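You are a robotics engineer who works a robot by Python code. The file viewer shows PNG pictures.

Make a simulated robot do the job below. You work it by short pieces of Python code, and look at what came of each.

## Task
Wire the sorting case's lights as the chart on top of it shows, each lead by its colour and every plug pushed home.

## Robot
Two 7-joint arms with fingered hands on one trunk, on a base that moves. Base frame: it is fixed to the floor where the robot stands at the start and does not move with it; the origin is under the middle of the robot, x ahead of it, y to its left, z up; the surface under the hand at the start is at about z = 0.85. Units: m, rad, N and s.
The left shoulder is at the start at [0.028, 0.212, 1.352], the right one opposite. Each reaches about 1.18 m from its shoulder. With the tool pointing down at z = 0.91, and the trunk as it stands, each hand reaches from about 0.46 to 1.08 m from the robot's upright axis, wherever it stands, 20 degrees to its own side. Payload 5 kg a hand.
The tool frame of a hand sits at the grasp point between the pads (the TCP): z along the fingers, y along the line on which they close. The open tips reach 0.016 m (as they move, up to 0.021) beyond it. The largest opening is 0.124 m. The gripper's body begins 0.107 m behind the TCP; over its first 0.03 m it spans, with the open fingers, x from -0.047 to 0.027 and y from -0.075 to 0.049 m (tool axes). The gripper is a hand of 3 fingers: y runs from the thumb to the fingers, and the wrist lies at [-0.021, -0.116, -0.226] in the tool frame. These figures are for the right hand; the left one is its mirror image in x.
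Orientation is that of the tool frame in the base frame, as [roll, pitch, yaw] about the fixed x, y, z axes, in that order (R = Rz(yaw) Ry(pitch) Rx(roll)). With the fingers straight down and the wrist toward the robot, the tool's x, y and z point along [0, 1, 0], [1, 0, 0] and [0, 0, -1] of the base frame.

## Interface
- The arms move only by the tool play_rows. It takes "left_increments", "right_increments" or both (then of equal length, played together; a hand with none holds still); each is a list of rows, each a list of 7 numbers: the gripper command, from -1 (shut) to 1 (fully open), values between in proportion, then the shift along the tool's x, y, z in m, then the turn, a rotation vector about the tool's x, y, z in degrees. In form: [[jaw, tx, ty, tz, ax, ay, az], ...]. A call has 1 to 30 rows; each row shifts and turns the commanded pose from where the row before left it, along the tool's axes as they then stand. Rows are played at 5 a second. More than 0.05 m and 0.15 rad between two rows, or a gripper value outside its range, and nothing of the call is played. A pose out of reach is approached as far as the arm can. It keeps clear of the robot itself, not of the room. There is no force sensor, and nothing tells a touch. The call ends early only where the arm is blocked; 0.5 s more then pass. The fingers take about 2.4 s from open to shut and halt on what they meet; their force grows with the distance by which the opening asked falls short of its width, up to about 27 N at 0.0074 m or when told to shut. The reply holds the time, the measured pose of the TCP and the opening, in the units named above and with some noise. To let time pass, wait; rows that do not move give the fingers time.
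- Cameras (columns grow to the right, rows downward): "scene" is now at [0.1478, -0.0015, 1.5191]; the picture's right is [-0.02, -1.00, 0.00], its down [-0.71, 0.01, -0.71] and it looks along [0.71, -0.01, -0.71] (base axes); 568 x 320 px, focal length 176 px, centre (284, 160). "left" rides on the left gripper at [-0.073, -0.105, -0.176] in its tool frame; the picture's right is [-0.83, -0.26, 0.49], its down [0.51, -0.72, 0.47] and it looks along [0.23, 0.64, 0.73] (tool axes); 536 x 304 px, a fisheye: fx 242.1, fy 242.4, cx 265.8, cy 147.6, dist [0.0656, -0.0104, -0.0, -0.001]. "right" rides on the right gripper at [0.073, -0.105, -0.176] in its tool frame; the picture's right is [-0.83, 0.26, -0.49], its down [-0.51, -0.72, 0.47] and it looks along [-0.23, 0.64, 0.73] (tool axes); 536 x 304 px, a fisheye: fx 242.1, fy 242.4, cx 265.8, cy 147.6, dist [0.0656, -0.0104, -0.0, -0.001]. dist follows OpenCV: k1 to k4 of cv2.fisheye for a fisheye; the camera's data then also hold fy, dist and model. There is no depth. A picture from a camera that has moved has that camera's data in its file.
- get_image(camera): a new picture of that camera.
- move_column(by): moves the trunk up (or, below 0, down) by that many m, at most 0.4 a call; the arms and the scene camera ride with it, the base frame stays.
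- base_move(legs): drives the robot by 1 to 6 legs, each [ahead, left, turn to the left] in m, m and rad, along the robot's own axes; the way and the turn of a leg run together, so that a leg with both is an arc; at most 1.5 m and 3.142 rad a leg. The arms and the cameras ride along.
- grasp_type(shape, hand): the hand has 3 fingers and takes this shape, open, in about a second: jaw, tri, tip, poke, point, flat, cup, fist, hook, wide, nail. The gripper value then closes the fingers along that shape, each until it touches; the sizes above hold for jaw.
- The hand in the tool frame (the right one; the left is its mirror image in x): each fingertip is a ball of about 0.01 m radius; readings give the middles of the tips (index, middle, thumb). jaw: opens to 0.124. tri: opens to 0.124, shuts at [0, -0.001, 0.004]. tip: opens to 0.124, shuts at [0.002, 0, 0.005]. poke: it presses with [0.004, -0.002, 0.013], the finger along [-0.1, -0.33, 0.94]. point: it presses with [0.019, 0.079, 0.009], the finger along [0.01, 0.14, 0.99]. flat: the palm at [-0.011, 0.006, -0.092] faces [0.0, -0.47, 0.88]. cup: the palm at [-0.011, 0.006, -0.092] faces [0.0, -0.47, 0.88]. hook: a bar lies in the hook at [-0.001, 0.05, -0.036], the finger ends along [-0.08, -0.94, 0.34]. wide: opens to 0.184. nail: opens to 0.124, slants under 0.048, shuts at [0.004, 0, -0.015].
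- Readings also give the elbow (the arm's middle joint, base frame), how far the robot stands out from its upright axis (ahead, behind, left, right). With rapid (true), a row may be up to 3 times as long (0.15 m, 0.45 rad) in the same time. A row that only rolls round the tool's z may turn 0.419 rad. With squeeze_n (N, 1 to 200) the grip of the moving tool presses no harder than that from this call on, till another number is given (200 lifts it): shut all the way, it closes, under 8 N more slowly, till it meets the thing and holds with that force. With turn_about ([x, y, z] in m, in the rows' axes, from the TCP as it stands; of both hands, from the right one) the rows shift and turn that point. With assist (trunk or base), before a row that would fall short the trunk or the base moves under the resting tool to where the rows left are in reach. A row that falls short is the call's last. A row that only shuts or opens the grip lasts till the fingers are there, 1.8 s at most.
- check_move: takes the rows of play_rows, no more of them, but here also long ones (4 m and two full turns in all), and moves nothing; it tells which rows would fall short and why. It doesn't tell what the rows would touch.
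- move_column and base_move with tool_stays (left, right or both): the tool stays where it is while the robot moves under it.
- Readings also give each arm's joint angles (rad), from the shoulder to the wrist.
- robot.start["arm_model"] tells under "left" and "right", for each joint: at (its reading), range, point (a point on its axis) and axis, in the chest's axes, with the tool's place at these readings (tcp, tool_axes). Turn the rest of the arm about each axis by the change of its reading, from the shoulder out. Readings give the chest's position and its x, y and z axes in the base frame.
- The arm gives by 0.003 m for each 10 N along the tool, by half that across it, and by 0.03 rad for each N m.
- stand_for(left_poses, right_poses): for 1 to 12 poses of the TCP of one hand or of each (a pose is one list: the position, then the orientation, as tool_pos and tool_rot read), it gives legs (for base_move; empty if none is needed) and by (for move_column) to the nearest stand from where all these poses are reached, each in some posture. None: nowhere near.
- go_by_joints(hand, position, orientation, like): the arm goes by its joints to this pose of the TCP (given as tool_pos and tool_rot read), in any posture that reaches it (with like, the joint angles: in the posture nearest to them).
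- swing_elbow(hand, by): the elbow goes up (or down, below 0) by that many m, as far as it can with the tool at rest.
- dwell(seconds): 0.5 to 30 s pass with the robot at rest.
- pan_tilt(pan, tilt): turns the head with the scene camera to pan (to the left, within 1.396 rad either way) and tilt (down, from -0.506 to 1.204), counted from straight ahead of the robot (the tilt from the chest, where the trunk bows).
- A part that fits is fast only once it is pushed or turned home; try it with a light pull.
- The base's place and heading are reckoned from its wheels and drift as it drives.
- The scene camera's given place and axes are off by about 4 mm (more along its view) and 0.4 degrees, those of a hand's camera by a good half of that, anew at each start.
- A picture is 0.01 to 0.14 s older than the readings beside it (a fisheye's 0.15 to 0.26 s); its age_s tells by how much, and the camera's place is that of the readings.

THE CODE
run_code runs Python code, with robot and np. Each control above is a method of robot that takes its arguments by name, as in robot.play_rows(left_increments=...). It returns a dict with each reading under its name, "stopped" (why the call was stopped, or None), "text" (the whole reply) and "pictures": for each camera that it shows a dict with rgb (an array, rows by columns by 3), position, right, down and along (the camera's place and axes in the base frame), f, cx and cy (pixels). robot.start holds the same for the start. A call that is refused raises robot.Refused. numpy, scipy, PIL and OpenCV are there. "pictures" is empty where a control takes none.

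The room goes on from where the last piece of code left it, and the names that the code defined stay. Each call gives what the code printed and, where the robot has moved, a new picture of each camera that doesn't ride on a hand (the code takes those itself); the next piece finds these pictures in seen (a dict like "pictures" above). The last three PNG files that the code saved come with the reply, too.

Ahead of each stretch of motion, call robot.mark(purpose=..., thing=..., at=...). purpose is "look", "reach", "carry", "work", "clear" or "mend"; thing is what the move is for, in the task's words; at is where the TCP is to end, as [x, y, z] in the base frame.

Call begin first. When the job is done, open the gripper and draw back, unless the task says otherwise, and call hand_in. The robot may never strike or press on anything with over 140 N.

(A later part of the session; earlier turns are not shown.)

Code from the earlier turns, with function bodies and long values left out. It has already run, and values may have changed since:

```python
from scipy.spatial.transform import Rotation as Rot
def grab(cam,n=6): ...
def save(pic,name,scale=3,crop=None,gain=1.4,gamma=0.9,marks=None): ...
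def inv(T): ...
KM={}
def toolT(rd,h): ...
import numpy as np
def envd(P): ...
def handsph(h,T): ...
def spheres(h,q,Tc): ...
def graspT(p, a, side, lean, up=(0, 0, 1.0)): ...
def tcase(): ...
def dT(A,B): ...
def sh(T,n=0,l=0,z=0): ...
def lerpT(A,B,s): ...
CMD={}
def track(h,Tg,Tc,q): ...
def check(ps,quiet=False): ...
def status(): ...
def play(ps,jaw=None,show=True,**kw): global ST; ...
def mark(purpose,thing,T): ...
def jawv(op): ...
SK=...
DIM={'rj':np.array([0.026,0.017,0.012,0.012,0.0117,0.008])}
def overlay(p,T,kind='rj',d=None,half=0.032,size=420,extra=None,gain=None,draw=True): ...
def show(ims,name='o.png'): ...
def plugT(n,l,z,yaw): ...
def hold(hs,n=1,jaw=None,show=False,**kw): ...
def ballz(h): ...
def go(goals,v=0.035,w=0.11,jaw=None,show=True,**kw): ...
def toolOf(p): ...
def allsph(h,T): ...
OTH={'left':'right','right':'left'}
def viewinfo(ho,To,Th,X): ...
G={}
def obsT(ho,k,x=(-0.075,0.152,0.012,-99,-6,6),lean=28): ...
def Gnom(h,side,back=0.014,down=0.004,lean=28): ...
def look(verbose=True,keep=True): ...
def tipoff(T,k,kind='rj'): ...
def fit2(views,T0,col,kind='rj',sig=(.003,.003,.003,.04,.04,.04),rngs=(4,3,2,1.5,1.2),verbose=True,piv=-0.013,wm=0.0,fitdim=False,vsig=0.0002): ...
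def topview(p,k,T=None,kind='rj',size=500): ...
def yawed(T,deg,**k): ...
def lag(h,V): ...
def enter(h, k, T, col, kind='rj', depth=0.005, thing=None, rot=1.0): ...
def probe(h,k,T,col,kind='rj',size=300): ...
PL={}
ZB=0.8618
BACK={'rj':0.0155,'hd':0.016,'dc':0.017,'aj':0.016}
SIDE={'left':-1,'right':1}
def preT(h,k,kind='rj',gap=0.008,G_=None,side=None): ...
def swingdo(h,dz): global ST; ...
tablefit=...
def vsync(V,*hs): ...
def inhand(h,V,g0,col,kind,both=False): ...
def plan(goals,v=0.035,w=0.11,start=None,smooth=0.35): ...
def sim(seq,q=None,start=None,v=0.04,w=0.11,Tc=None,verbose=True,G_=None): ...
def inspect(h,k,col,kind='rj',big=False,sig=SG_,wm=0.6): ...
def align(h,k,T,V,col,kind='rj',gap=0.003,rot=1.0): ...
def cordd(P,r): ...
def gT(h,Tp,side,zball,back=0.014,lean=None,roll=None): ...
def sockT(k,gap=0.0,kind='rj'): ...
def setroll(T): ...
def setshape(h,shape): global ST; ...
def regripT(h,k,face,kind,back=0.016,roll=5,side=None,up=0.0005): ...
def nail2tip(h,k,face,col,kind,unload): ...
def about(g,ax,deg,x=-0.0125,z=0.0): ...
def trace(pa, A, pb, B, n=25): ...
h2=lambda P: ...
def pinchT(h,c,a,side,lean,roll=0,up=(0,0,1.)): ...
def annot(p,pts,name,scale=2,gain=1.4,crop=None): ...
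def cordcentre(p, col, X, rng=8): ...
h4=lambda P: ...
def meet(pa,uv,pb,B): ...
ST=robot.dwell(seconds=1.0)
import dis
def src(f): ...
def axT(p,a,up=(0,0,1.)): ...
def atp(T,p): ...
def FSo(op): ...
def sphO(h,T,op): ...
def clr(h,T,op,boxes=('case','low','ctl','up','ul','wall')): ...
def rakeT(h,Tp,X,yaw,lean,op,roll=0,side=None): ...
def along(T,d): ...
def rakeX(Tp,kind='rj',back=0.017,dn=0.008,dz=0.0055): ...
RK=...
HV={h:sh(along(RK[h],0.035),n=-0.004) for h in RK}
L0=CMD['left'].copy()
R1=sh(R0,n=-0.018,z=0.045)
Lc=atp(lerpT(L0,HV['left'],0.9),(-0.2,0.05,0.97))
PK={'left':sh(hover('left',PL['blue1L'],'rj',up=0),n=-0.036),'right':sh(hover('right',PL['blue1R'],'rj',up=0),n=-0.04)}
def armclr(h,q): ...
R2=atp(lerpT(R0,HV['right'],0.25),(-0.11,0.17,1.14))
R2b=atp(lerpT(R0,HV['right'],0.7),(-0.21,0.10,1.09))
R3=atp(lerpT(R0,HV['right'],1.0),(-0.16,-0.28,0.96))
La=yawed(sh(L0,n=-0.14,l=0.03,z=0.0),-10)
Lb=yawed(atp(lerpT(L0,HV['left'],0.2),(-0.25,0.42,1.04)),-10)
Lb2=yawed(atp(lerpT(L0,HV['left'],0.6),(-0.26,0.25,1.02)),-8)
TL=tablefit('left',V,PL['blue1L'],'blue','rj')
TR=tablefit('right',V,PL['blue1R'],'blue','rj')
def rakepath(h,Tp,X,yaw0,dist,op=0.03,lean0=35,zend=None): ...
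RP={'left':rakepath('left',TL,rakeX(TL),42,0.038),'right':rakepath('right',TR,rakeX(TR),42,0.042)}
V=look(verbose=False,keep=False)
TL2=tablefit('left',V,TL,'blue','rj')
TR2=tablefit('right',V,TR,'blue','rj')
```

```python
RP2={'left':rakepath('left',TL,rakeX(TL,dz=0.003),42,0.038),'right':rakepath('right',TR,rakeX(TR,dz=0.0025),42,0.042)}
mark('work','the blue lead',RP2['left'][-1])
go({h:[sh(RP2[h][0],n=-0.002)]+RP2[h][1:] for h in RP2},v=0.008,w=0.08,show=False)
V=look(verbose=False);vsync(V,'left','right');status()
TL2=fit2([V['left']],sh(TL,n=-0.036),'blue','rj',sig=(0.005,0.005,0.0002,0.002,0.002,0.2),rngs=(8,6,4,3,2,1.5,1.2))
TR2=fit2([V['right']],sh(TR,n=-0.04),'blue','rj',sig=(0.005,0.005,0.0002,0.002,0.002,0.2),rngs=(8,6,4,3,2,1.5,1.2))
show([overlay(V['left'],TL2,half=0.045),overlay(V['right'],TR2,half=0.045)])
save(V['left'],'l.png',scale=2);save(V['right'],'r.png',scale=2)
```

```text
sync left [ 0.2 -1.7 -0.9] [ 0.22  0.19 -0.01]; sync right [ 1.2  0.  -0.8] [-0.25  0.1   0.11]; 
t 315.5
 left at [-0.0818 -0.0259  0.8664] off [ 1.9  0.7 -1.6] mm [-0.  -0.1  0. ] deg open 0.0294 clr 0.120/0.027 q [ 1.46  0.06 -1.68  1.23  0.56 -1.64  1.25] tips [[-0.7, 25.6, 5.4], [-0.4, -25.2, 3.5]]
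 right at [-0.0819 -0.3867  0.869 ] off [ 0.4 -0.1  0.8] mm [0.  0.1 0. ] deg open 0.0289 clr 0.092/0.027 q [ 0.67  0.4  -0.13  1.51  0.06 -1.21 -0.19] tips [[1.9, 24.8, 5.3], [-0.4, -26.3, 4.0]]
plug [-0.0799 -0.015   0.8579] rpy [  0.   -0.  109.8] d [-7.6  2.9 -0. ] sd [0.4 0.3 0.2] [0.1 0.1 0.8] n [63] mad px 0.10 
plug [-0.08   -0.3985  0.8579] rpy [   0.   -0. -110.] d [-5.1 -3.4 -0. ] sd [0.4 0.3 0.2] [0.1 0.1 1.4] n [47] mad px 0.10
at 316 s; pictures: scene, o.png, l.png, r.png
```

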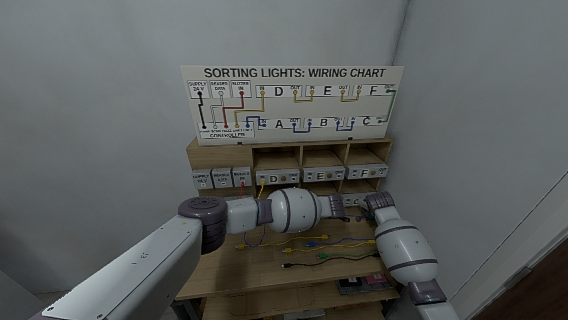

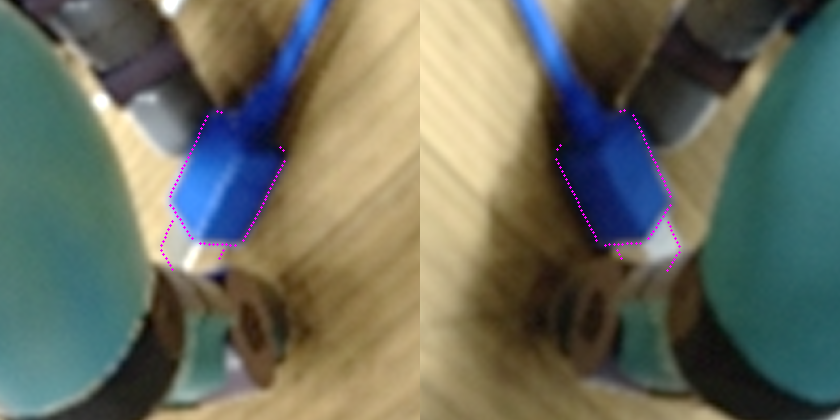

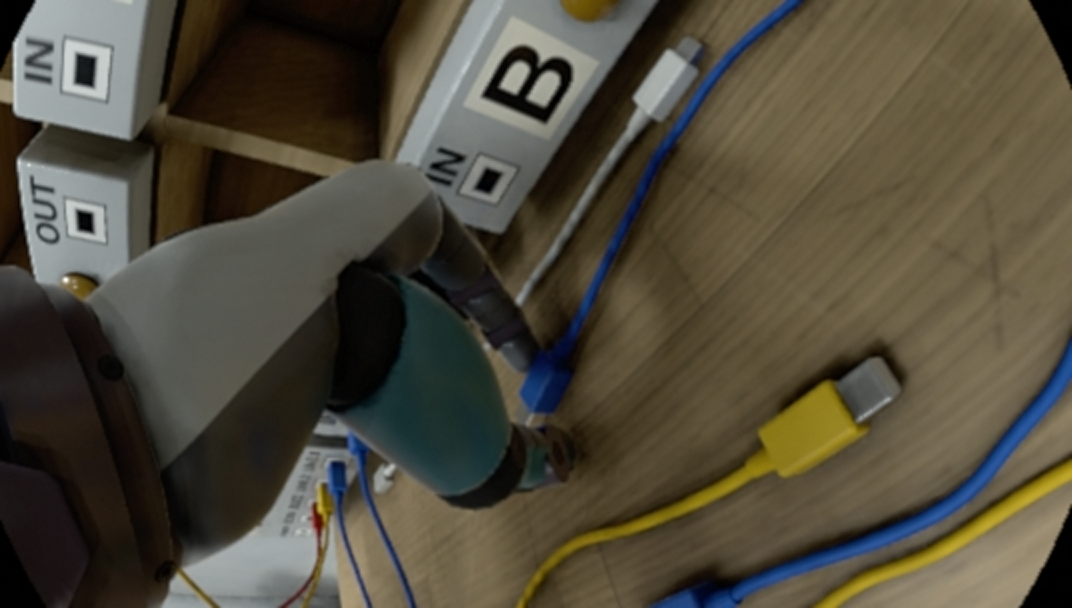

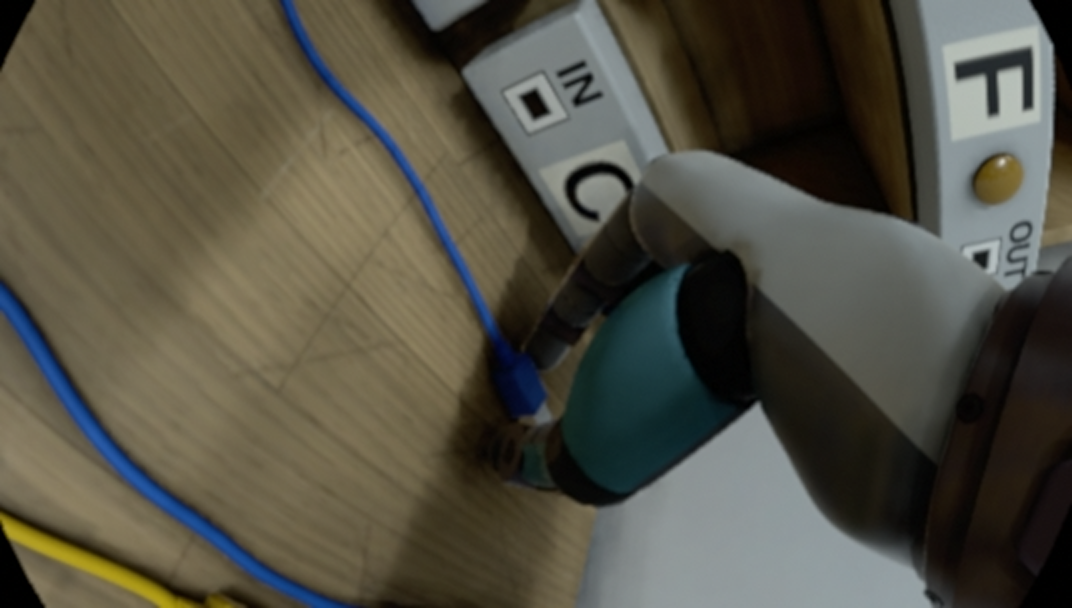

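```python
for ln in (28,22,15):
  for dy in (0,6,12):
    a=yawed(gT('left',TL2,-1,ZB,BACK['rj'],ln),-dy);b=yawed(gT('right',TR2,1,ZB,BACK['rj'],ln),dy)
    print(ln,dy,np.round(clr('left',a,0.029),3),np.round(clr('right',b,0.029),3),end=' ')
    sim([{'left':[a],'right':[b]}])
```

```text
28 0 [ 0.008 14.    -0.   ] [ 0.008 14.    -0.   ]  n 5 l arm 0.076 hand 0.011 lim 0.23 err 0.000 elb [-0.34  0.24  1.18]| r arm 0.086 hand 0.011 lim 0.66 err 0.000 elb [-0.58 -0.23  0.97]| mut -0.047 (5, 10, 10) 
28 6 [ 0.01 14.   -0.  ] [ 0.01 14.   -0.  ]  n 4 l arm 0.088 hand 0.013 lim 0.28 err 0.000 elb [-0.34  0.25  1.18]| r arm 0.087 hand 0.013 lim 0.70 err 0.000 elb [-0.59 -0.24  0.97]| mut -0.035 (4, 10, 10) 
28 12 [ 0.012 14.    -0.   ] [ 0.012 14.    -0.   ]  n 3 l arm 0.100 hand 0.015 lim 0.32 err 0.000 elb [-0.33  0.27  1.18]| r arm 0.088 hand 0.015 lim 0.75 err 0.000 elb [-0.6  -0.25  0.97]| mut -0.020 (3, 10, 10) 
22 0 [ 0.01 14.   -0.  ] [ 0.01 14.   -0.  ]  n 5 l arm 0.083 hand 0.014 lim 0.27 err 0.000 elb [-0.33  0.27  1.18]| r arm 0.090 hand 0.014 lim 0.67 err 0.000 elb [-0.59 -0.23  0.97]| mut -0.021 (5, 10, 10) 
22 6 [ 0.011 14.    -0.   ] [ 0.011 14.    -0.   ]  n 4 l arm 0.093 hand 0.015 lim 0.32 err 0.000 elb [-0.33  0.28  1.18]| r arm 0.091 hand 0.015 lim 0.71 err 0.000 elb [-0.6  -0.25  0.97]| mut -0.008 (4, 10, 10) 
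22 12 [ 0.013 14.    -0.   ] [ 0.013 14.    -0.   ]  n 3 l arm 0.102 hand 0.016 lim 0.36 err 0.000 elb [-0.33  0.3   1.18]| r arm 0.092 hand 0.016 lim 0.74 err 0.000 elb [-0.6  -0.26  0.97]| mut 0.008 (3, 10, 10) 
15 0 [ 0.013 14.    -0.   ] [ 0.013 14.    -0.   ]  n 6 l arm 0.092 hand 0.016 lim 0.32 err 0.000 elb [-0.33  0.3   1.17]| r arm 0.092 hand 0.016 lim 0.68 err 0.000 elb [-0.59 -0.24  0.97]| mut 0.007 (3, 10, 10) 
15 6 [ 0.013 14.    -0.   ] [ 0.013 14.    -0.   ]  n 5 l arm 0.100 hand 0.017 lim 0.36 err 0.000 elb [-0.33  0.31  1.17]| r arm 0.092 hand 0.017 lim 0.71 err 0.000 elb [-0.6  -0.25  0.97]| mut 0.013 (0, 10, 10) 
15 12 [ 0.014 14.    -0.   ] [ 0.014 14.    -0.   ]  n 4 l arm 0.106 hand 0.017 lim 0.36 err 0.000 elb [-0.33  0.33  1.17]| r arm 0.085 hand 0.017 lim 0.74 err 0.000 elb [-0.6  -0.26  0.97]| mut 0.013 (0, 10, 10)
at 316 s; pictures: none, as the robot has not moved
```

```python
gl=gT('left',TL2,-1,ZB,BACK['rj'],28)
Rw=gT('right',plugT(*(TR2@np.array([0,0,0,1]))[:3],-90),1,ZB+0.002,BACK['rj'],14)
Rw[:3,3]=CMD['right'][:3,3]+[0.002,0,0]
sim([{'left':[gl],'right':[Rw]}])
print(gl.round(3),Rw.round(3))
mark('reach','the blue lead',gl)
go({'left':[gl],'right':[Rw]},v=0.006,w=0.08,show=False)
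V=look(verbose=False);vsync(V,'left','right');status()
TL3=tablefit('left',V,TL2,'blue','rj')
g=inv(toolOf(V['left']))@TL3;print('left pinch pt',((g@np.array([-0.0155,0,0,1]))[:3]*1000).round(1),ballz('left'))
show([overlay(V['left'],TL3,half=0.045)])
```

```text
n 5 l arm 0.076 hand 0.011 lim 0.23 err 0.000 elb [-0.34  0.24  1.18]| r arm 0.062 hand 0.025 lim 0.77 err 0.000 elb [-0.62 -0.28  0.97]| mut 0.013 (1, 10, 10) 
[[-0.299  0.941 -0.159 -0.073]
 [ 0.831  0.339  0.442 -0.03 ]
 [ 0.469  0.    -0.883  0.866]
 [ 0.     0.     0.     1.   ]] [[-0.     1.     0.    -0.08 ]
 [ 0.97   0.    -0.242 -0.387]
 [-0.242  0.    -0.97   0.868]
 [ 0.     0.     0.     1.   ]]
sync left [0.  0.6 1.2] [ 0.   -0.19 -0.22]; sync right [-1.3  0.5  1.1] [-0.02  0.09  0.03]; 
t 317.2
 left at [-0.0727 -0.0297  0.8671] off [ 0.6  0.1 -0.4] mm [ 0. -0.  0.] deg open 0.0313 clr 0.076/0.011 q [ 1.44 -0.06 -1.62  0.98  0.6  -1.77  1.39] tips [[-1.8, 22.9, 3.7], [-0.4, -25.2, 3.5]]
 right at [-0.0814 -0.3857  0.8692] off [ 0.2  0.4 -0.1] mm [-0.  0. -0.] deg open 0.0289 clr 0.063/0.026 q [ 0.7   0.4  -0.03  1.45  0.28 -1.24 -0.22] tips [[1.9, 24.8, 5.3], [-0.4, -26.3, 4.0]]
plug [-0.0806 -0.0142  0.8579] rpy [  0.    0.  109.6] d [ 1.   0.4 -0. ] sd [0.4 0.3 0.2] [0.1 0.1 0.9] n [41] mad px 0.12 
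left pinch pt [-3.  -1.6  9.2] [0.863  0.8638]
at 317 s; pictures: scene, o.png
```

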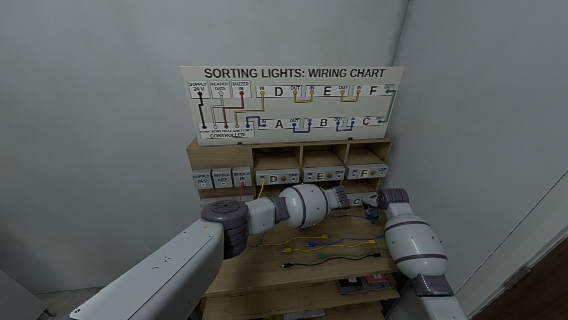

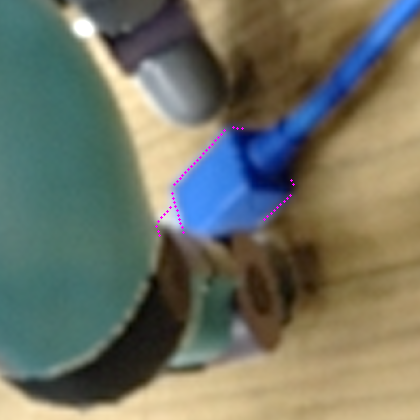

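```python
gl=gT('left',TL3,-1,ZB,BACK['rj'],28)
go({'left':[sh(gl,z=-0.0003)]},v=0.004,show=False)
print(ballz('left'))
hold(['left'],1,jaw={'left':-1},squeeze_n=20)
V=look(verbose=False);status()
g0=inv(toolOf(V['left']))@TL3
gL=inhand('left',V,g0,'blue','rj');print(type(gL))
show([overlay(V['left'],toolOf(V['left'])@(gL if isinstance(gL,np.ndarray) else gL[0]),half=0.035)])
```

```text
[0.8623 0.8637]
t 318.6
 left at [-0.0704 -0.0295  0.8683] off [3.6 0.2 2.4] mm [-0.5 -0.1 -0.1] deg open 0.0186 clr 0.077/0.010 q [ 1.44 -0.06 -1.62  0.98  0.6  -1.76  1.38] tips [[-2.1, 20.8, 5.5], [0.1, -19.1, 3.3]]
 right at [-0.0809 -0.3856  0.8694] off [0.7 0.5 0.1] mm [-0.  0. -0.] deg open 0.0289 clr 0.063/0.025 q [ 0.7   0.4  -0.03  1.45  0.28 -1.24 -0.22] tips [[1.9, 24.8, 5.3], [-0.4, -26.3, 4.0]]
left in hand vs expected [-1.2 -2.5  0.7] [ 0.2  0.9 -0.7] open 0.0186
<class 'numpy.ndarray'>
at 319 s; pictures: scene, o.png
```

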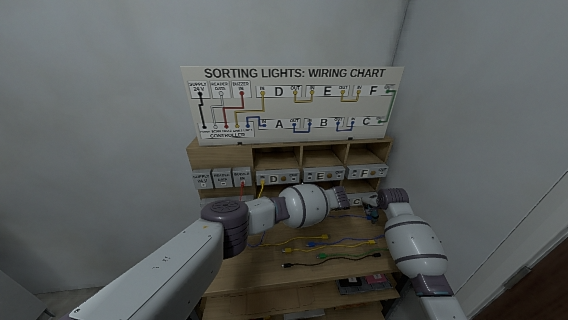

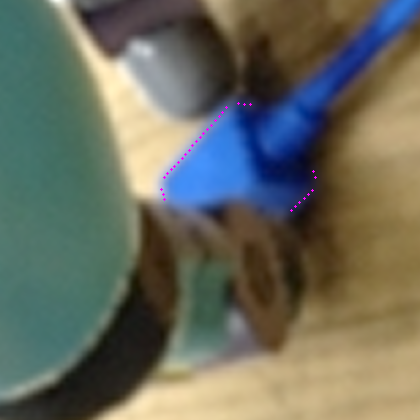

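```python
go({'left':[sh(CMD['left'],z=0.002)]},v=0.002,show=False)
hold(['left'],2)
V=look(verbose=False);status()
gL=inhand('left',V,g0,'blue','rj')
show([overlay(V['left'],toolOf(V['left'])@gL,half=0.035)]);print(ballz('left'),(toolOf(V['left'])@gL)[:3,3])
```

```text
t 320.3
 left at [-0.0719 -0.0283  0.8694] off [2.1 1.3 1.5] mm [-0.3  0.2 -0.1] deg open 0.0101 clr 0.075/0.009 q [ 1.44 -0.06 -1.62  0.98  0.6  -1.77  1.38] tips [[-4.5, 15.2, 6.9], [0.9, -14.0, 4.1]]
 right at [-0.0807 -0.3847  0.8701] off [0.9 1.4 0.8] mm [-0.1  0.  -0. ] deg open 0.0289 clr 0.064/0.025 q [ 0.7   0.4  -0.03  1.45  0.28 -1.24 -0.22] tips [[1.9, 24.8, 5.3], [-0.4, -26.3, 4.0]]
left in hand vs expected [-2.2 -2.6  1.4] [ 0.3 -2.1 -1. ] open 0.0101
[0.8613 0.8661] [-0.07769652 -0.01372333  0.86119428]
at 320 s; pictures: scene, o.png
```

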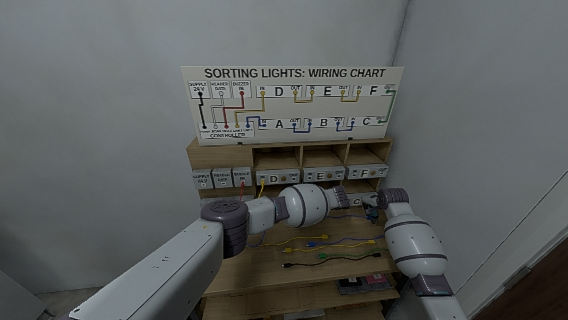

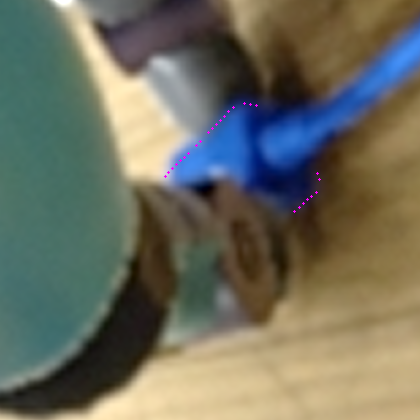

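```python
Tp=toolOf(V['left'])@gL
sc=grab('scene')
show([overlay(V['left'],Tp,half=0.03,draw=False,size=500),overlay(V['right'],Tp,half=0.04,draw=False,size=500),overlay(V['right'],Tp,half=0.04,draw=True,size=500)])
save(V['right'],'r.png',scale=2)
```

```text
at 320 s; pictures: o.png, r.png
```

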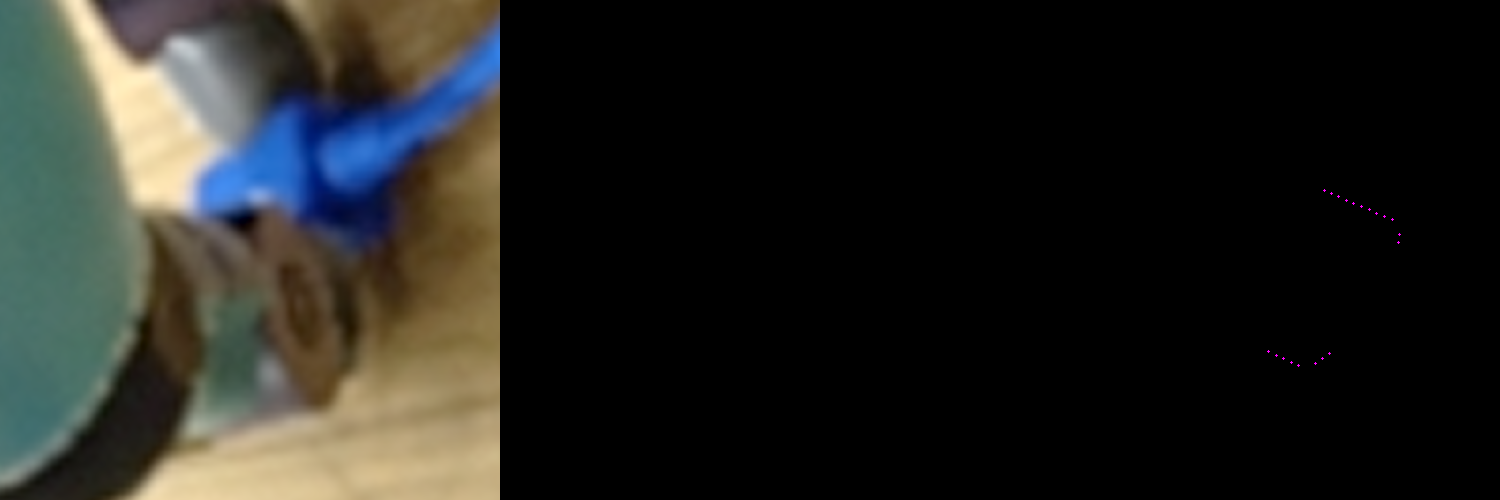

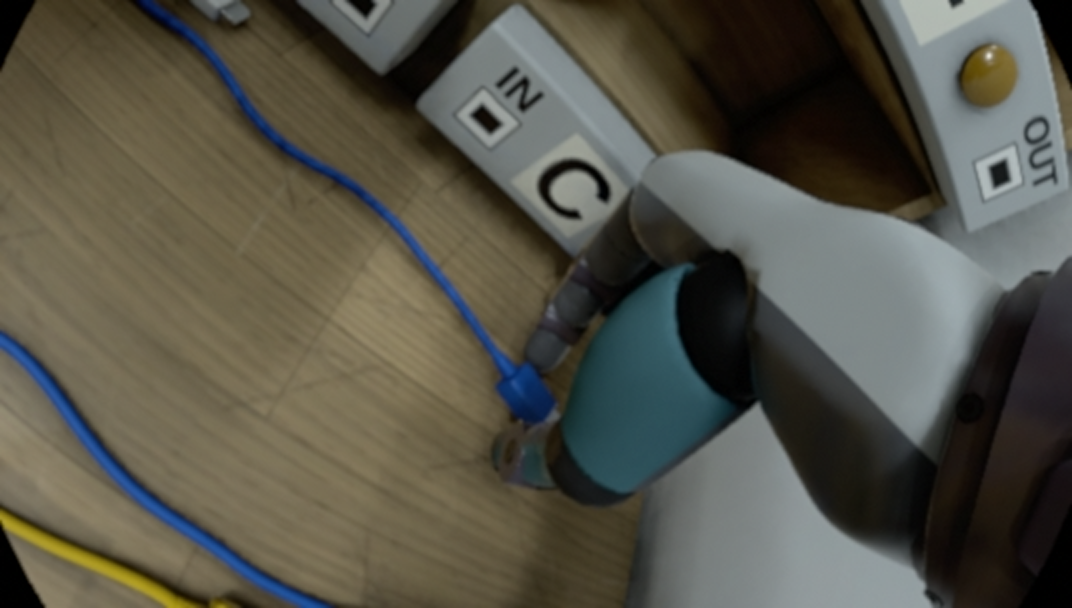

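```python
seenst=[]
def walk(o,d=0):
    if isinstance(o,dict):
        if 'left_opening' in o and 't' in o: seenst.append(o);return
        if d<3:
            for v in list(o.values()): 
                if isinstance(v,(dict,list,tuple)): walk(v,d+1)
    elif isinstance(o,(list,tuple)) and d<3 and len(o)<2000:
        for v in o:
            if isinstance(v,(dict,list,tuple)): walk(v,d+1)
for k,v in list(globals().items()):
    if not k.startswith('__') and k!='seenst' and isinstance(v,(dict,list,tuple)): walk(v)
u={round(s['t'],1):s for s in seenst}
for t in sorted(u):
    s=u[t]
    o=[]
    for h in ('left','right'):
        if 0.002<s[h+'_opening']<0.02:
            Tt=toolT(s,h);ft=np.array(s[h+'_fingertips'])
            o.append((h,s[h+'_shape'],s[h+'_opening'],(ft[[0,2]]*1000).round(1).tolist()))
    if o:print(t,o)
```

```text
19.9 [('left', 'tip', 0.0073, [[-4.3, 15.6, 5.6], [0.9, -14.8, 3.0]]), ('right', 'tip', 0.0108, [[2.1, 14.9, 5.3], [-0.6, -14.9, 3.2]])]
22.2 [('left', 'tip', 0.0057, [[-2.4, 13.8, 6.7], [-1.1, -17.6, 3.5]]), ('right', 'tip', 0.0102, [[2.8, 14.7, 4.7], [0.7, -16.3, 2.6]])]
28.1 [('left', 'tip', 0.0065, [[-3.0, 13.7, 6.7], [-0.4, -17.2, 2.7]]), ('right', 'tip', 0.0103, [[2.8, 14.7, 4.7], [0.6, -15.5, 3.2]])]
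29.5 [('left', 'tip', 0.0065, [[-3.0, 13.7, 6.7], [-0.4, -17.2, 2.7]]), ('right', 'tip', 0.0103, [[2.8, 14.7, 4.7], [0.6, -15.5, 3.2]])]
30.7 [('left', 'tip', 0.0065, [[-3.0, 13.7, 6.7], [-1.1, -16.4, 2.6]]), ('right', 'tip', 0.0127, [[2.1, 15.8, 4.4], [-1.1, -14.2, 2.9]])]
37.7 [('right', 'tip', 0.0103, [[3.0, 15.6, 5.7], [0.9, -15.6, 2.3]])]
49.6 [('right', 'tip', 0.0107, [[2.3, 16.8, 5.5], [1.7, -15.1, 3.0]])]
51.1 [('right', 'tip', 0.012, [[1.9, 15.5, 5.2], [1.7, -15.1, 3.0]])]
54.1 [('right', 'tip', 0.0117, [[2.4, 15.1, 4.3], [0.4, -14.9, 2.9]])]
90.9 [('left', 'tip', 0.0092, [[-1.7, 15.5, 5.0], [-1.8, -16.2, 2.8]]), ('right', 'tip', 0.0079, [[2.9, 14.2, 6.0], [1.0, -17.3, 3.4]])]
104.8 [('right', 'tip', 0.0067, [[2.6, 14.5, 5.8], [0.7, -16.7, 3.8]])]
106.2 [('right', 'tip', 0.0067, [[2.6, 14.5, 5.8], [0.7, -16.7, 3.8]])]
126.8 [('left', 'tip', 0.0191, [[-2.0, 20.3, 5.8], [0.5, -21.3, 3.7]]), ('right', 'tip', 0.0192, [[1.9, 20.4, 5.5], [-0.5, -20.8, 2.5]])]
138.1 [('right', 'tip', 0.0041, [[3.5, 9.1, 5.6], [0.3, -11.0, 3.0]])]
154.0 [('left', 'nail', 0.0088, [[-6.1, 12.7, -15.1], [-4.2, -16.8, -16.9]])]
159.4 [('left', 'nail', 0.0074, [[-5.8, 12.8, -14.4], [-3.6, -16.0, -15.9]])]
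170.6 [('left', 'nail', 0.0057, [[-6.1, 11.7, -13.7], [-3.6, -16.0, -15.9]]), ('right', 'nail', 0.0101, [[5.5, 16.3, -15.6], [2.6, -12.5, -17.0]])]
171.9 [('left', 'nail', 0.0057, [[-6.1, 11.7, -13.7], [-3.6, -16.0, -15.9]]), ('right', 'nail', 0.0101, [[5.5, 16.3, -15.6], [2.6, -12.5, -17.0]])]
173.5 [('left', 'nail', 0.0057, [[-6.1, 11.7, -13.7], [-3.6, -16.0, -15.9]]), ('right', 'nail', 0.0101, [[5.5, 16.3, -15.6], [2.6, -12.5, -17.0]])]
184.0 [('right', 'nail', 0.0108, [[5.2, 17.5, -14.8], [2.6, -12.3, -17.6]])]
203.1 [('right', 'nail', 0.0095, [[4.7, 16.8, -15.4], [2.7, -11.4, -17.5]])]
206.0 [('right', 'nail', 0.0052, [[5.5, 13.9, -15.0], [2.5, -9.1, -16.6]])]
280.3 [('right', 'tip', 0.0115, [[2.3, 14.6, 5.8], [0.0, -11.1, 2.0]])]
290.3 [('right', 'tip', 0.0114, [[3.7, 14.2, 4.6], [1.1, -12.0, 2.7]])]
291.9 [('right', 'tip', 0.0115, [[3.7, 14.2, 4.6], [1.1, -12.0, 2.7]])]
296.0 [('right', 'tip', 0.01, [[3.2, 13.7, 4.5], [1.5, -12.4, 3.9]])]
318.6 [('left', 'tip', 0.0186, [[-2.1, 20.8, 5.5], [0.1, -19.1, 3.3]])]
320.3 [('left', 'tip', 0.0101, [[-4.5, 15.2, 6.9], [0.9, -14.0, 4.1]])]
at 320 s; pictures: none, as the robot has not moved
```

```python
G['left']=gL
TR3=tablefit('right',V,TR2,'blue','rj')
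gr=gT('right',TR3,1,ZB+0.0012,BACK['rj'],28)
Lw=yawed(sh(CMD['left'],z=0.014,l=0.0),-42)
sim([{'left':[sh(CMD['left'],z=0.006),Lw],'right':[gr]}],w=0.08)
mark('reach','the blue lead',gr)
go({'left':[sh(CMD['left'],z=0.006),Lw],'right':[lerpT(CMD['right'],gr,0.3),gr]},v=0.006,w=0.09,show=False)
V=look(verbose=False);vsync(V,'left','right');status()
gL=inhand('left',V,gL,'blue','rj')
TR4=tablefit('right',V,TR3,'blue','rj')
g=inv(toolOf(V['right']))@TR4;print('right pinch pt',((g@np.array([-0.0155,0,0,1]))[:3]*1000).round(1),ballz('right'))
show([overlay(V['left'],toolOf(V['left'])@gL,half=0.035),overlay(V['right'],TR4,half=0.035)])
```

```text
plug [-0.0806 -0.401   0.8579] rpy [   0.    -0.  -110.5] d [ 2.6  0.4 -0. ] sd [0.3 0.3 0.2] [0.1 0.1 0.7] n [61] mad px 0.09 
 n 20 l arm 0.077 hand 0.012 lim 0.23 err 0.000 elb [-0.32  0.35  1.21]| r arm 0.062 hand 0.012 lim 0.65 err 0.000 elb [-0.58 -0.24  0.97]| mut -0.040 (8, 10, 10) 
sync left [ 0.1 -1.  -1.2] [-0.11 -0.09  0.33]; sync right [ 0.7 -0.1 -0.4] [ 0.25 -0.19 -0.02]; 
t 323.4
 left at [-0.0733 -0.0301  0.8808] off [0.6 0.5 0. ] mm [-0. -0. -0.] deg open 0.0109 clr 0.131/0.030 q [ 1.52  0.18 -1.74  1.42  0.51 -1.39  1.03] tips [[-1.9, 16.7, 6.4], [-2.4, -15.5, 2.7]]
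 right at [-0.0714 -0.3855  0.8676] off [1.7 0.2 0.5] mm [-0.  -0.1 -0.1] deg open 0.0289 clr 0.083/0.008 q [ 0.77  0.3  -0.15  1.39 -0.24 -1.36  0.13] tips [[1.9, 24.8, 5.3], [-0.4, -26.3, 4.0]]
left in hand vs expected [-0.3 -0.6 -0.7] [0.2 2.4 1.3] open 0.0109
plug [-0.076  -0.4084  0.8579] rpy [  0.   -0.  -96.9] d [5.7 3.9 0. ] sd [0.5 0.4 0.2] [0.1 0.1 0.9] n [31] mad px 0.07 
right pinch pt [-2.   1.7 11.5] [0.8619 0.8644]
at 323 s; pictures: scene, o.png
```

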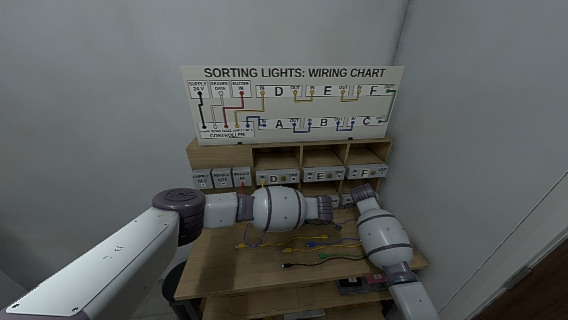

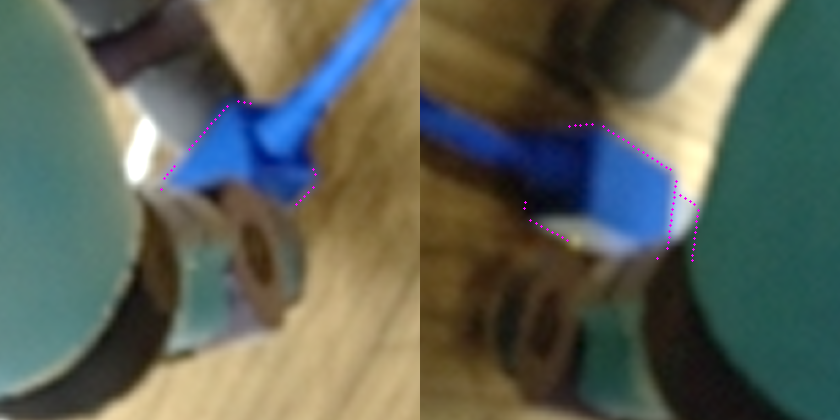

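```python
st0={'left':sh(yawed(Lw,42),z=-0.014),'right':Rw}
ps=plan({'left':[sh(st0['left'],z=0.006),Lw],'right':[lerpT(Rw,gr,0.3),gr]},0.006,0.09,start=st0)
for a,b in zip(ps['left'],ps['right']):
    print(round(np.degrees(np.linalg.norm(dT(st0['left'],a)[3:])),1) if False else np.degrees(Rot.from_matrix(st0['left'][:3,:3].T@a[:3,:3]).magnitude()).round(1),np.degrees(Rot.from_matrix(Rw[:3,:3].T@b[:3,:3]).magnitude()).round(1),np.linalg.norm(handsph('left',a)[0][0]-handsph('right',b)[0][0]).round(3))
print(type(check(ps)))
dis.dis(track) if False else None
o=track('left',CMD['left'],tcase(),np.array(ST['left_joint angles']));print(o)
o=spheres('left',np.array(ST['left_joint angles']),tcase());print([np.shape(x) for x in o])
```

```text
0.0 0.0 0.099
0.0 0.9 0.095
0.0 3.7 0.084
1.1 7.4 0.067
5.4 9.7 0.055
10.1 11.6 0.05
14.9 13.6 0.053
19.7 15.6 0.063
24.4 17.5 0.077
29.2 19.5 0.092
33.9 21.5 0.109
38.3 23.3 0.125
41.1 24.4 0.134
42.0 24.8 0.137
rows 13 {'left': [0.077, 0.012, 0.224, 0.0], 'right': [0.062, 0.012, 0.649, 0.0]} (arm,hand,lim,err) mutual -0.002
<class 'tuple'>
(array([ 1.51759808,  0.17679702, -1.74045976,  1.41864232,  0.51274775, -1.39638766,  1.03377681]), np.float64(5.881474084197507e-06))
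[(4, 4), (17, 3), (17,)]
at 323 s; pictures: none, as the robot has not moved
```

```python
def gate(ps,mut=0.002,arm=0.003,cord=None,quiet=False):
    Tc=tcase();q={h:np.array(ST[h+'_joint angles']) for h in KM};n=len(list(ps.values())[0])
    res={h:[9,9,9,0] for h in ps};mm=9;cc={h:9 for h in ps}
    for i in range(n):
        S={}
        for h in KM:
            if h in ps:
                q[h],e=track(h,ps[h][i],Tc,q[h])
            _,P,r_=spheres(h,q[h],Tc);S[h]=(P,r_)
            if h in ps:
                d=envd(P)-r_;lim=min((q[h]-KM[h]['lo']).min(),(KM[h]['hi']-q[h]).min())
                R_=res[h];res[h]=[min(R_[0],d[:10].min()),min(R_[1],d[10:].min()),min(R_[2],lim),max(R_[3],e)]
                Pa,ra=allsph(h,ps[h][i]);cc[h]=min(cc[h],cordd(np.vstack([Pa,P[:10]]),np.r_[ra,r_[:10]]))
        mm=min(mm,(np.linalg.norm(S['left'][0][:,None]-S['right'][0][None],axis=2)-S['left'][1][:,None]-S['right'][1][None]).min())
    ok=mm>mut and all(r_[0]>arm and r_[1]>0 and r_[3]<0.002 for r_ in res.values()) and (cord is None or min(cc.values())>cord)
    if not quiet or not ok: print('rows',n,{h:np.round(v,3).tolist() for h,v in res.items()},'mut %.3f'%mm,'cord',{h:round(float(c),3) for h,c in cc.items()},'OK' if ok else 'GATE')
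    return ok
class Gate(Exception):pass
def sgo(goals,v=0.035,w=0.11,jaw=None,mut=0.002,arm=0.003,cord=None,quiet=False,**kw):
    ps=plan(goals,v,w)
    if not gate(ps,mut,arm,cord,quiet): raise Gate()
    return play(ps,jaw=jaw,show=False,**kw)
G['left']=gL
gr=gT('right',TR4,1,ZB+0.0008,BACK['rj'],28)
sgo({'right':[gr]},v=0.006,w=0.08)
V=look(verbose=False);vsync(V,'right')
TR5=tablefit('right',V,TR4,'blue','rj')
g=inv(toolOf(V['right']))@TR5;print('right pinch pt',((g@np.array([-0.0155,0,0,1]))[:3]*1000).round(1),ballz('right'),toolOf(V['right'])[2,3])
show([overlay(V['right'],TR5,half=0.035)])
```

```text
rows 6 {'right': [0.086, 0.011, 0.646, 0.0]} mut 0.039 cord {'right': 0.336} OK
sync right [0.4 0.8 0.1] [-0.17  0.42  0.56]; 
plug [-0.0734 -0.4084  0.8579] rpy [  0.   -0.  -89.9] d [-0.3  1.  -0. ] sd [0.5 0.3 0.2] [0.1 0.1 0.9] n [33] mad px 0.10 
right pinch pt [ 2.7 -0.6  9. ] [0.8627 0.865 ] 0.867164102640384
at 325 s; pictures: scene, o.png
```

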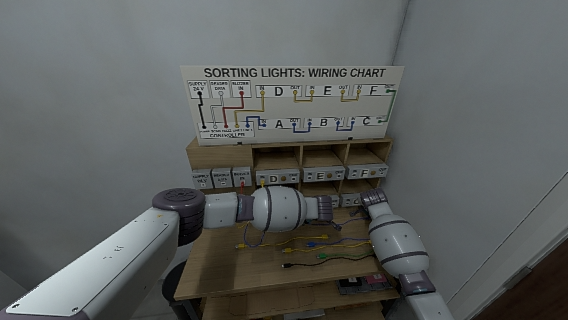

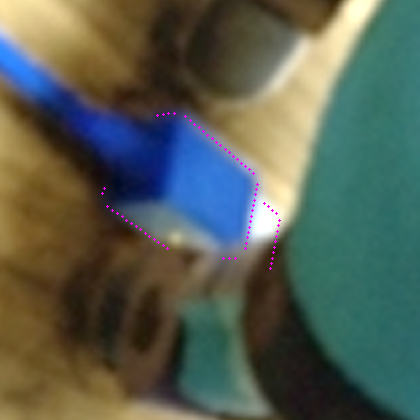

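```python
hold(['right'],1,jaw={'right':-1},squeeze_n=22)
V=look(verbose=False);status()
g0=Gnom('right',1,back=0.0155)
gR=inhand('right',V,g0,'blue','rj');G['right']=gR
show([overlay(V['right'],toolOf(V['right'])@gR,half=0.035)])
def Gsafe(h,side=None):
    g=G[h].copy();g[:3,:3]=Gnom(h,SIDE[h] if side is None else side)[:3,:3];return g
Lp=preT('left','Bout','rj',0.010,G_=Gsafe('left'));Ro=obsT('right','Bout')
print(Lp.round(3),Ro.round(3))
print(viewinfo('right',Ro,Lp,np.array([-0.005,SK['Bout'][0],0.897])),SK['Bout'])
```

```text
t 326.2
 left at [-0.0734 -0.0302  0.8802] off [ 0.5  0.4 -0.6] mm [ 0.  -0.1 -0.1] deg open 0.0087 clr 0.132/0.030 q [ 1.52  0.18 -1.74  1.41  0.51 -1.39  1.03] tips [[-2.6, 15.9, 6.0], [-0.6, -15.1, 2.8]]
 right at [-0.0719 -0.392   0.8676] off [ 0.7 -0.8  0.4] mm [ 0.  -0.4 -0.5] deg open 0.0116 clr 0.091/0.013 q [ 0.72  0.38 -0.14  1.45 -0.05 -1.25 -0.07] tips [[1.8, 15.1, 4.6], [-0.3, -14.1, 3.5]]
right in hand vs expected [-2.1  1.2  0.7] [-0.1 -2.2  1. ] open 0.0116
[[ 0.883  0.     0.469 -0.037]
 [ 0.    -1.     0.    -0.22 ]
 [ 0.469  0.    -0.883  0.907]
 [ 0.     0.     0.     1.   ]] [[ 0.184  0.982  0.037 -0.079]
 [ 0.91  -0.156 -0.385 -0.372]
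 [-0.373  0.105 -0.922  0.909]
 [ 0.     0.     0.     1.   ]]
{'uv': array([148.86115796,  34.10203501]), 'free': np.float64(34.10203552246094), 'los': np.float64(0.005593624542544931), 'dist': np.float64(0.2152151889344554), 'dir': array([-0.78416083, -0.01835945,  0.620286  ])} (np.float64(-0.21995542391896727), np.float64(0.8969646520104542))
at 326 s; pictures: scene, o.png
```

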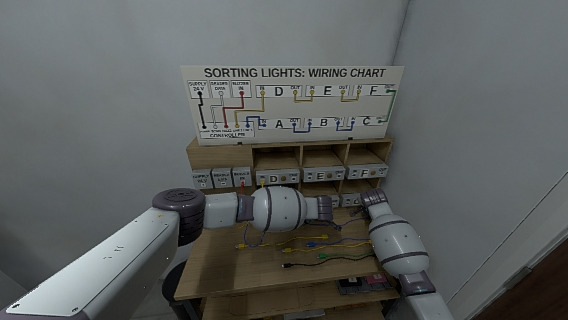

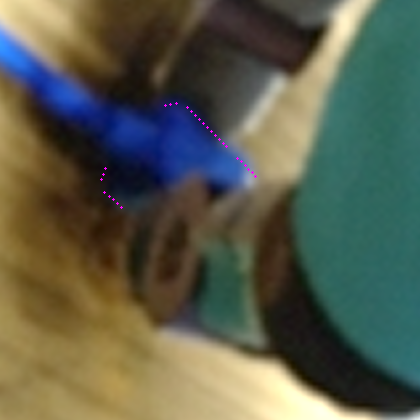

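```python
def head(h,p,hd,side=None,lean=28):
    a=np.array([np.cos(np.radians(hd)),np.sin(np.radians(hd)),0])
    return atp(graspT(p,a,SIDE[h] if side is None else side,lean),p)
Lws=[head('left',(-0.075,-0.035,0.915),55),head('left',(-0.075,-0.08,0.95),15),head('left',(-0.06,-0.19,0.94),0),Lp]
Rws=[head('right',(-0.075,-0.39,0.91),-80),head('right',(-0.085,-0.385,0.945),-60),head('right',(-0.09,-0.38,0.935),-60),head('right',(-0.085,-0.378,0.92),-66)]
ps=plan({'left':Lws,'right':Rws},0.03,0.11);gate(ps)
sim([{'left':Lws,'right':Rws},{'right':[Ro]}]);
```

```text
rows 21 {'left': [0.042, 0.032, 0.41, 0.0], 'right': [0.043, 0.015, 0.763, 0.0]} mut 0.045 cord {'left': 0.098, 'right': 0.36} OK
 n 18 l arm 0.042 hand 0.032 lim 0.41 err 0.000 elb [-0.31  0.27  1.27]| r arm 0.043 hand 0.015 lim 0.76 err 0.000 elb [-0.65 -0.34  1.  ]| mut 0.045 (18, 15, 15) 
 n 8 r arm 0.063 hand 0.041 lim 0.74 err 0.000 elb [-0.62 -0.26  0.96]| mut 0.038 (8, 11, 10)
at 326 s; pictures: none, as the robot has not moved
```

```python
mark('carry','the blue lead',Lp)
Ro2=sh(Ro,z=-0.006)
sgo({'left':Lws+[sh(Lp,n=0.0005)],'right':Rws+[Ro2]},v=0.03)
T,V=inspect('left','Bout','blue','rj',big=True) if True else None
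print(type(T),type(V));status()
```

```text
rows 28 {'left': [0.041, 0.032, 0.409, 0.0], 'right': [0.042, 0.015, 0.751, 0.0]} mut 0.040 cord {'left': 0.098, 'right': 0.36} OK
left Fout cFin Fo Fi | dropped  [-0.3  0.1 -0.5 -0.2 -0.   0.1] e 0.7
right cBout cFout cFout C Fo | dropped cBout cCin [-0.   0.7  0.1 -0.1  0.2 -0.3] e 1.0
sync left [ 1.7  0.3 -0.9] [ 0.13  0.03 -0.33]; sync right [-0.5 -1.2 -0.7] [ 0.33 -0.2  -0.51]; 
plug [-0.0186 -0.221   0.8952] rpy [ 1.9  0.  -1.4] d [ 1.2 -0.9 -0.9] sd [0.4 0.2 0.4] [0.8 0.5 0.6] n [15, 57] mad px 0.10 
tip-socket [-6.61 -1.31 -1.81] in hand [ 9.3  1.6 16.9]
<class 'numpy.ndarray'> <class 'dict'>
t 332.0
 left at [-0.0348 -0.2195  0.9048] off [-0.1  0.  -0.9] mm [ 0.  -0.1  0. ] deg open 0.0103 clr 0.039/0.040 q [ 1.65  0.01 -1.89  1.06  1.29 -0.45 -0.32] tips [[-2.2, 15.8, 6.3], [-0.6, -15.1, 2.8]]
 right at [-0.0785 -0.3725  0.9021] off [ 1.   0.7 -0.1] mm [-0.  0.  0.] deg open 0.0115 clr 0.108/0.035 q [ 0.68  0.35 -0.07  1.57 -0.02 -1.26 -0.03] tips [[1.8, 15.1, 4.6], [-0.1, -15.7, 3.3]]
at 332 s; pictures: scene, o.png, l.png
```

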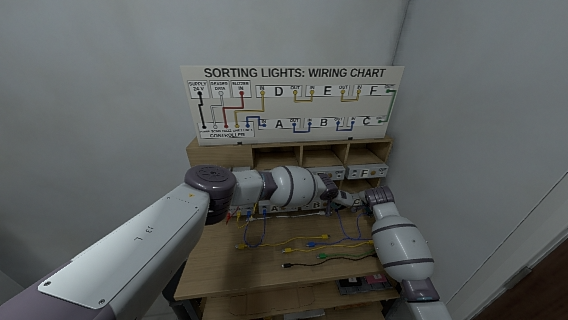

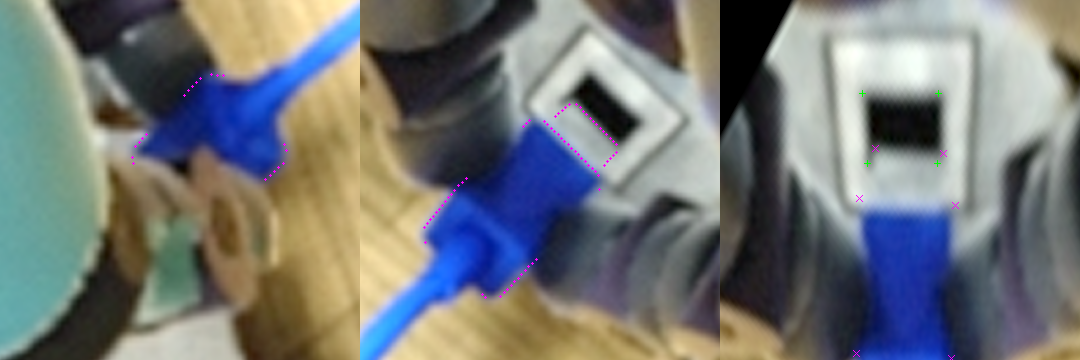

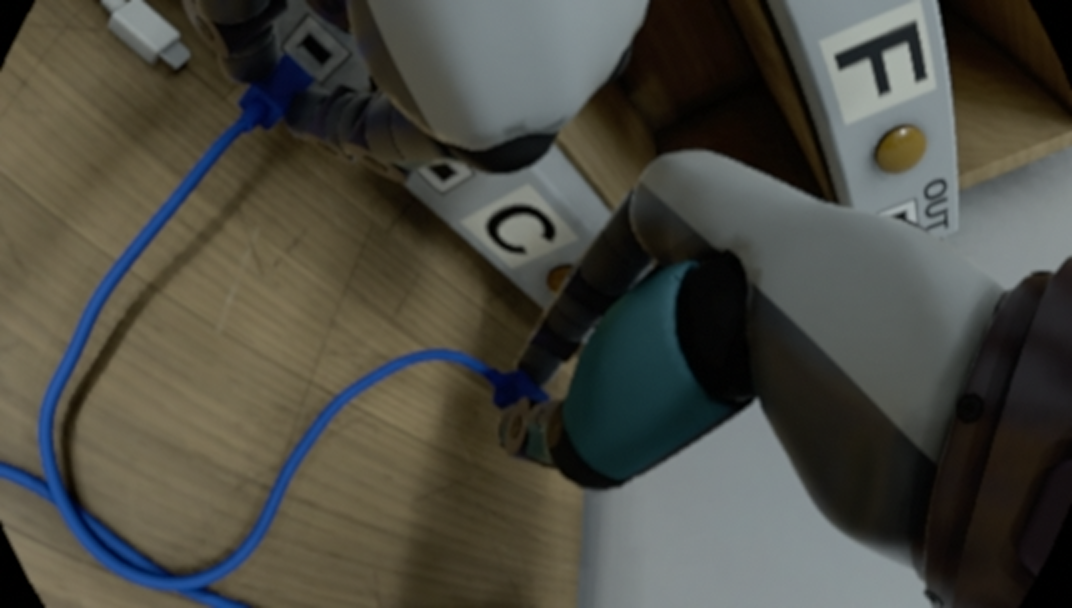

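```python
align('left','Bout',T,V,'blue','rj',gap=0.003,rot=1.0)
T,V=inspect('left','Bout','blue','rj',sig=(0.002,0.0015,0.0015,0.02,0.02,0.04))
```

```text
left Fout cFin Fo Fi | dropped  [ 0.5 -0.7 -0.5  0.1  0.2  0.4] e 0.8
right cBout cBout cCin cFout Fo | dropped cCin C [-0.6  0.7 -0.7 -0.  -0.1 -0.1] e 1.2
sync left [ 0.6 -0.7  0.4] [0.16 0.1  0.26]; sync right [-0.5  0.8  0. ] [ 0.    0.01 -0.01]; 
plug [-0.0156 -0.2205  0.8976] rpy [ 0.7  0.7 -1.9] d [-1.2  0.6  0.4] sd [0.4 0.2 0.4] [0.8 0.5 0.4] n [17, 55] mad px 0.09 
tip-socket [-3.59 -0.99  0.52] in hand [ 8.4  1.4 16.1]
at 333 s; pictures: scene, o.png
```

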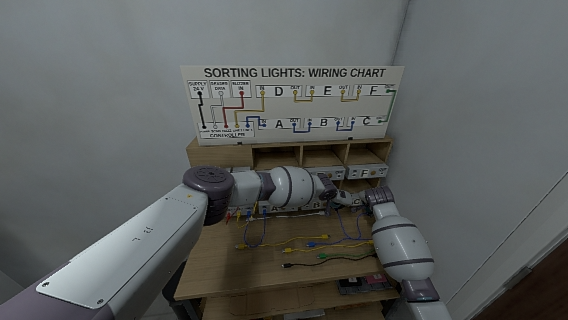

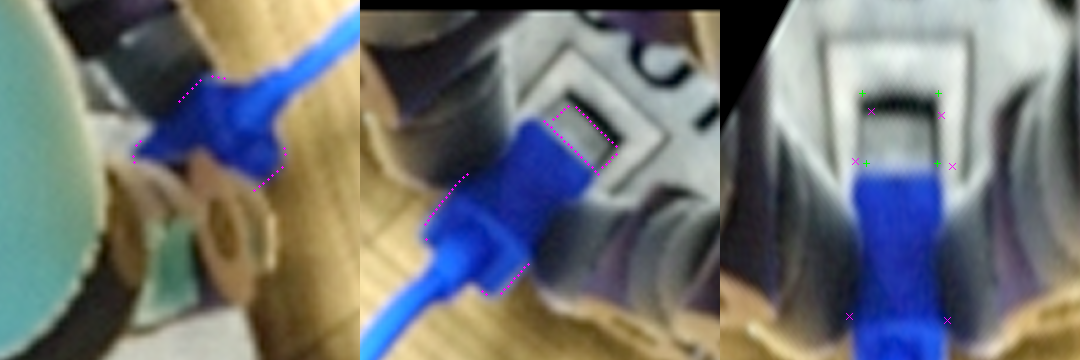

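```python
def pushhome(h,k,T,col,kind='rj',over=0.0102,tug=0.0012,depth=0.006,rot=1.0):
    Te,Ve,exp=enter(h,k,T,col,kind,depth=depth,rot=rot)
    ims=[topview(Ve[OTH[h]],k,Te,kind,size=330)]
    off=tipoff(Te,k,kind)
    if off[0]<1.5:
        show(ims);print('NOT ENTERED');return Te,False
    # push
    d=-exp[0,3]+over
    go({h:[sh(CMD[h],n=d,z=-0.27*over)]},v=0.003,show=False,squeeze_n=200)
    T1,im,V1=getprobe(h,k,sh(sockT(k,0,kind),n=DIM[kind][3]-0.0005),col,kind);ims.append(im)
    lg=lag(h,V1)
    show(ims);PH.update(T=T1,lag=lg,ims=ims,V=V1)
    return T1,True
def getprobe(h,k,T,col,kind):
    pr=probe(h,k,T,col,kind,size=330)
    return [o for o in pr if isinstance(o,np.ndarray) and o.shape==(4,4)][0],[o for o in pr if isinstance(o,np.ndarray) and o.ndim==3][0],[o for o in pr if isinstance(o,dict)][0]
PH={}
print(sockT('Bout',0,'rj')[:3,3],tipoff(T,'Bout','rj'))
Tm=yawed(sh(T,l=0.0002),1.0)
T1,ok=pushhome('left','Bout',Tm,'blue')
```

```text
[-0.012      -0.21995542  0.89696465] [-3.59 -0.99  0.52]
entered [ 0.72 -0.14  0.14] rpy [-2.   0.2  3.5] lag [-5.2 -0.4  1. ]
NOT ENTERED
at 335 s; pictures: scene, o.png
```

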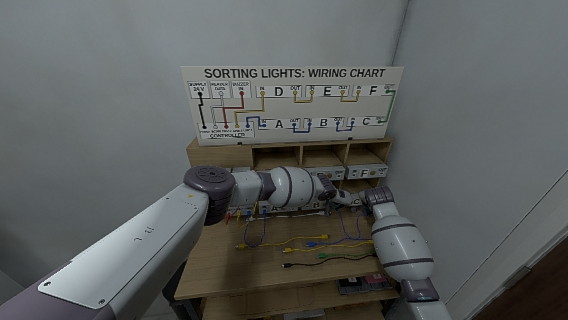

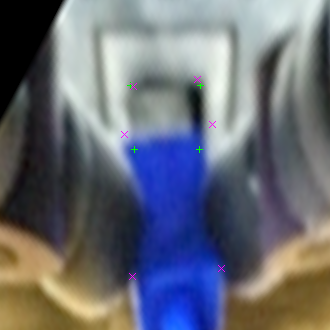

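```python
mark('mend','the blue lead',sh(CMD['left'],n=-0.008))
go({'left':[sh(CMD['left'],n=-0.008,l=-0.0005)]},v=0.004,show=False)
T,V=inspect('left','Bout','blue','rj',sig=(0.002,0.0015,0.0015,0.03,0.02,0.08))
status()
show([topview(V['right'],'Bout',T,'rj',size=600),overlay(V['right'],T,half=0.025,size=600)],'o2.png')
```

```text
left Fout cFin Fo Fi | dropped  [-0.3  0.3 -1.1  0.1 -0.1  0. ] e 0.6
right Cin cFout C Fo | dropped cBout cBout [-0.8 -0.9 -0.2  0.1 -0.1 -0.1] e 0.8
sync left [-0.4  1.8  1.1] [-0.19  0.03  0.04]; sync right [ 0.9 -0.4  0.2] [ 0.   -0.02  0.  ]; 
plug [-0.0138 -0.2204  0.8981] rpy [ 2.5  0.7 -5.8] d [-0.5  0.1  0.5] sd [0.4 0.2 0.4] [1.  0.6 0.5] n [20, 48] mad px 0.09 
tip-socket [-1.83 -1.64  0.96] in hand [ 8.8  3.  16.5]
t 336.4
 left at [-0.0297 -0.2185  0.9073] off [-0.2 -0.9 -0.8] mm [-0.1 -0.   0.1] deg open 0.0106 clr 0.044/0.040 q [ 1.65  0.02 -1.9   1.08  1.18 -0.42 -0.19] tips [[-3.6, 15.4, 4.6], [1.9, -14.6, 2.4]]
 right at [-0.0787 -0.3737  0.9028] off [ 0.5 -0.9  0.3] mm [-0.  0.  0.] deg open 0.0115 clr 0.107/0.036 q [ 0.67  0.35 -0.07  1.57 -0.02 -1.26 -0.03] tips [[1.8, 15.1, 4.6], [0.8, -15.8, 2.8]]
at 336 s; pictures: scene, o.png, o2.png
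```

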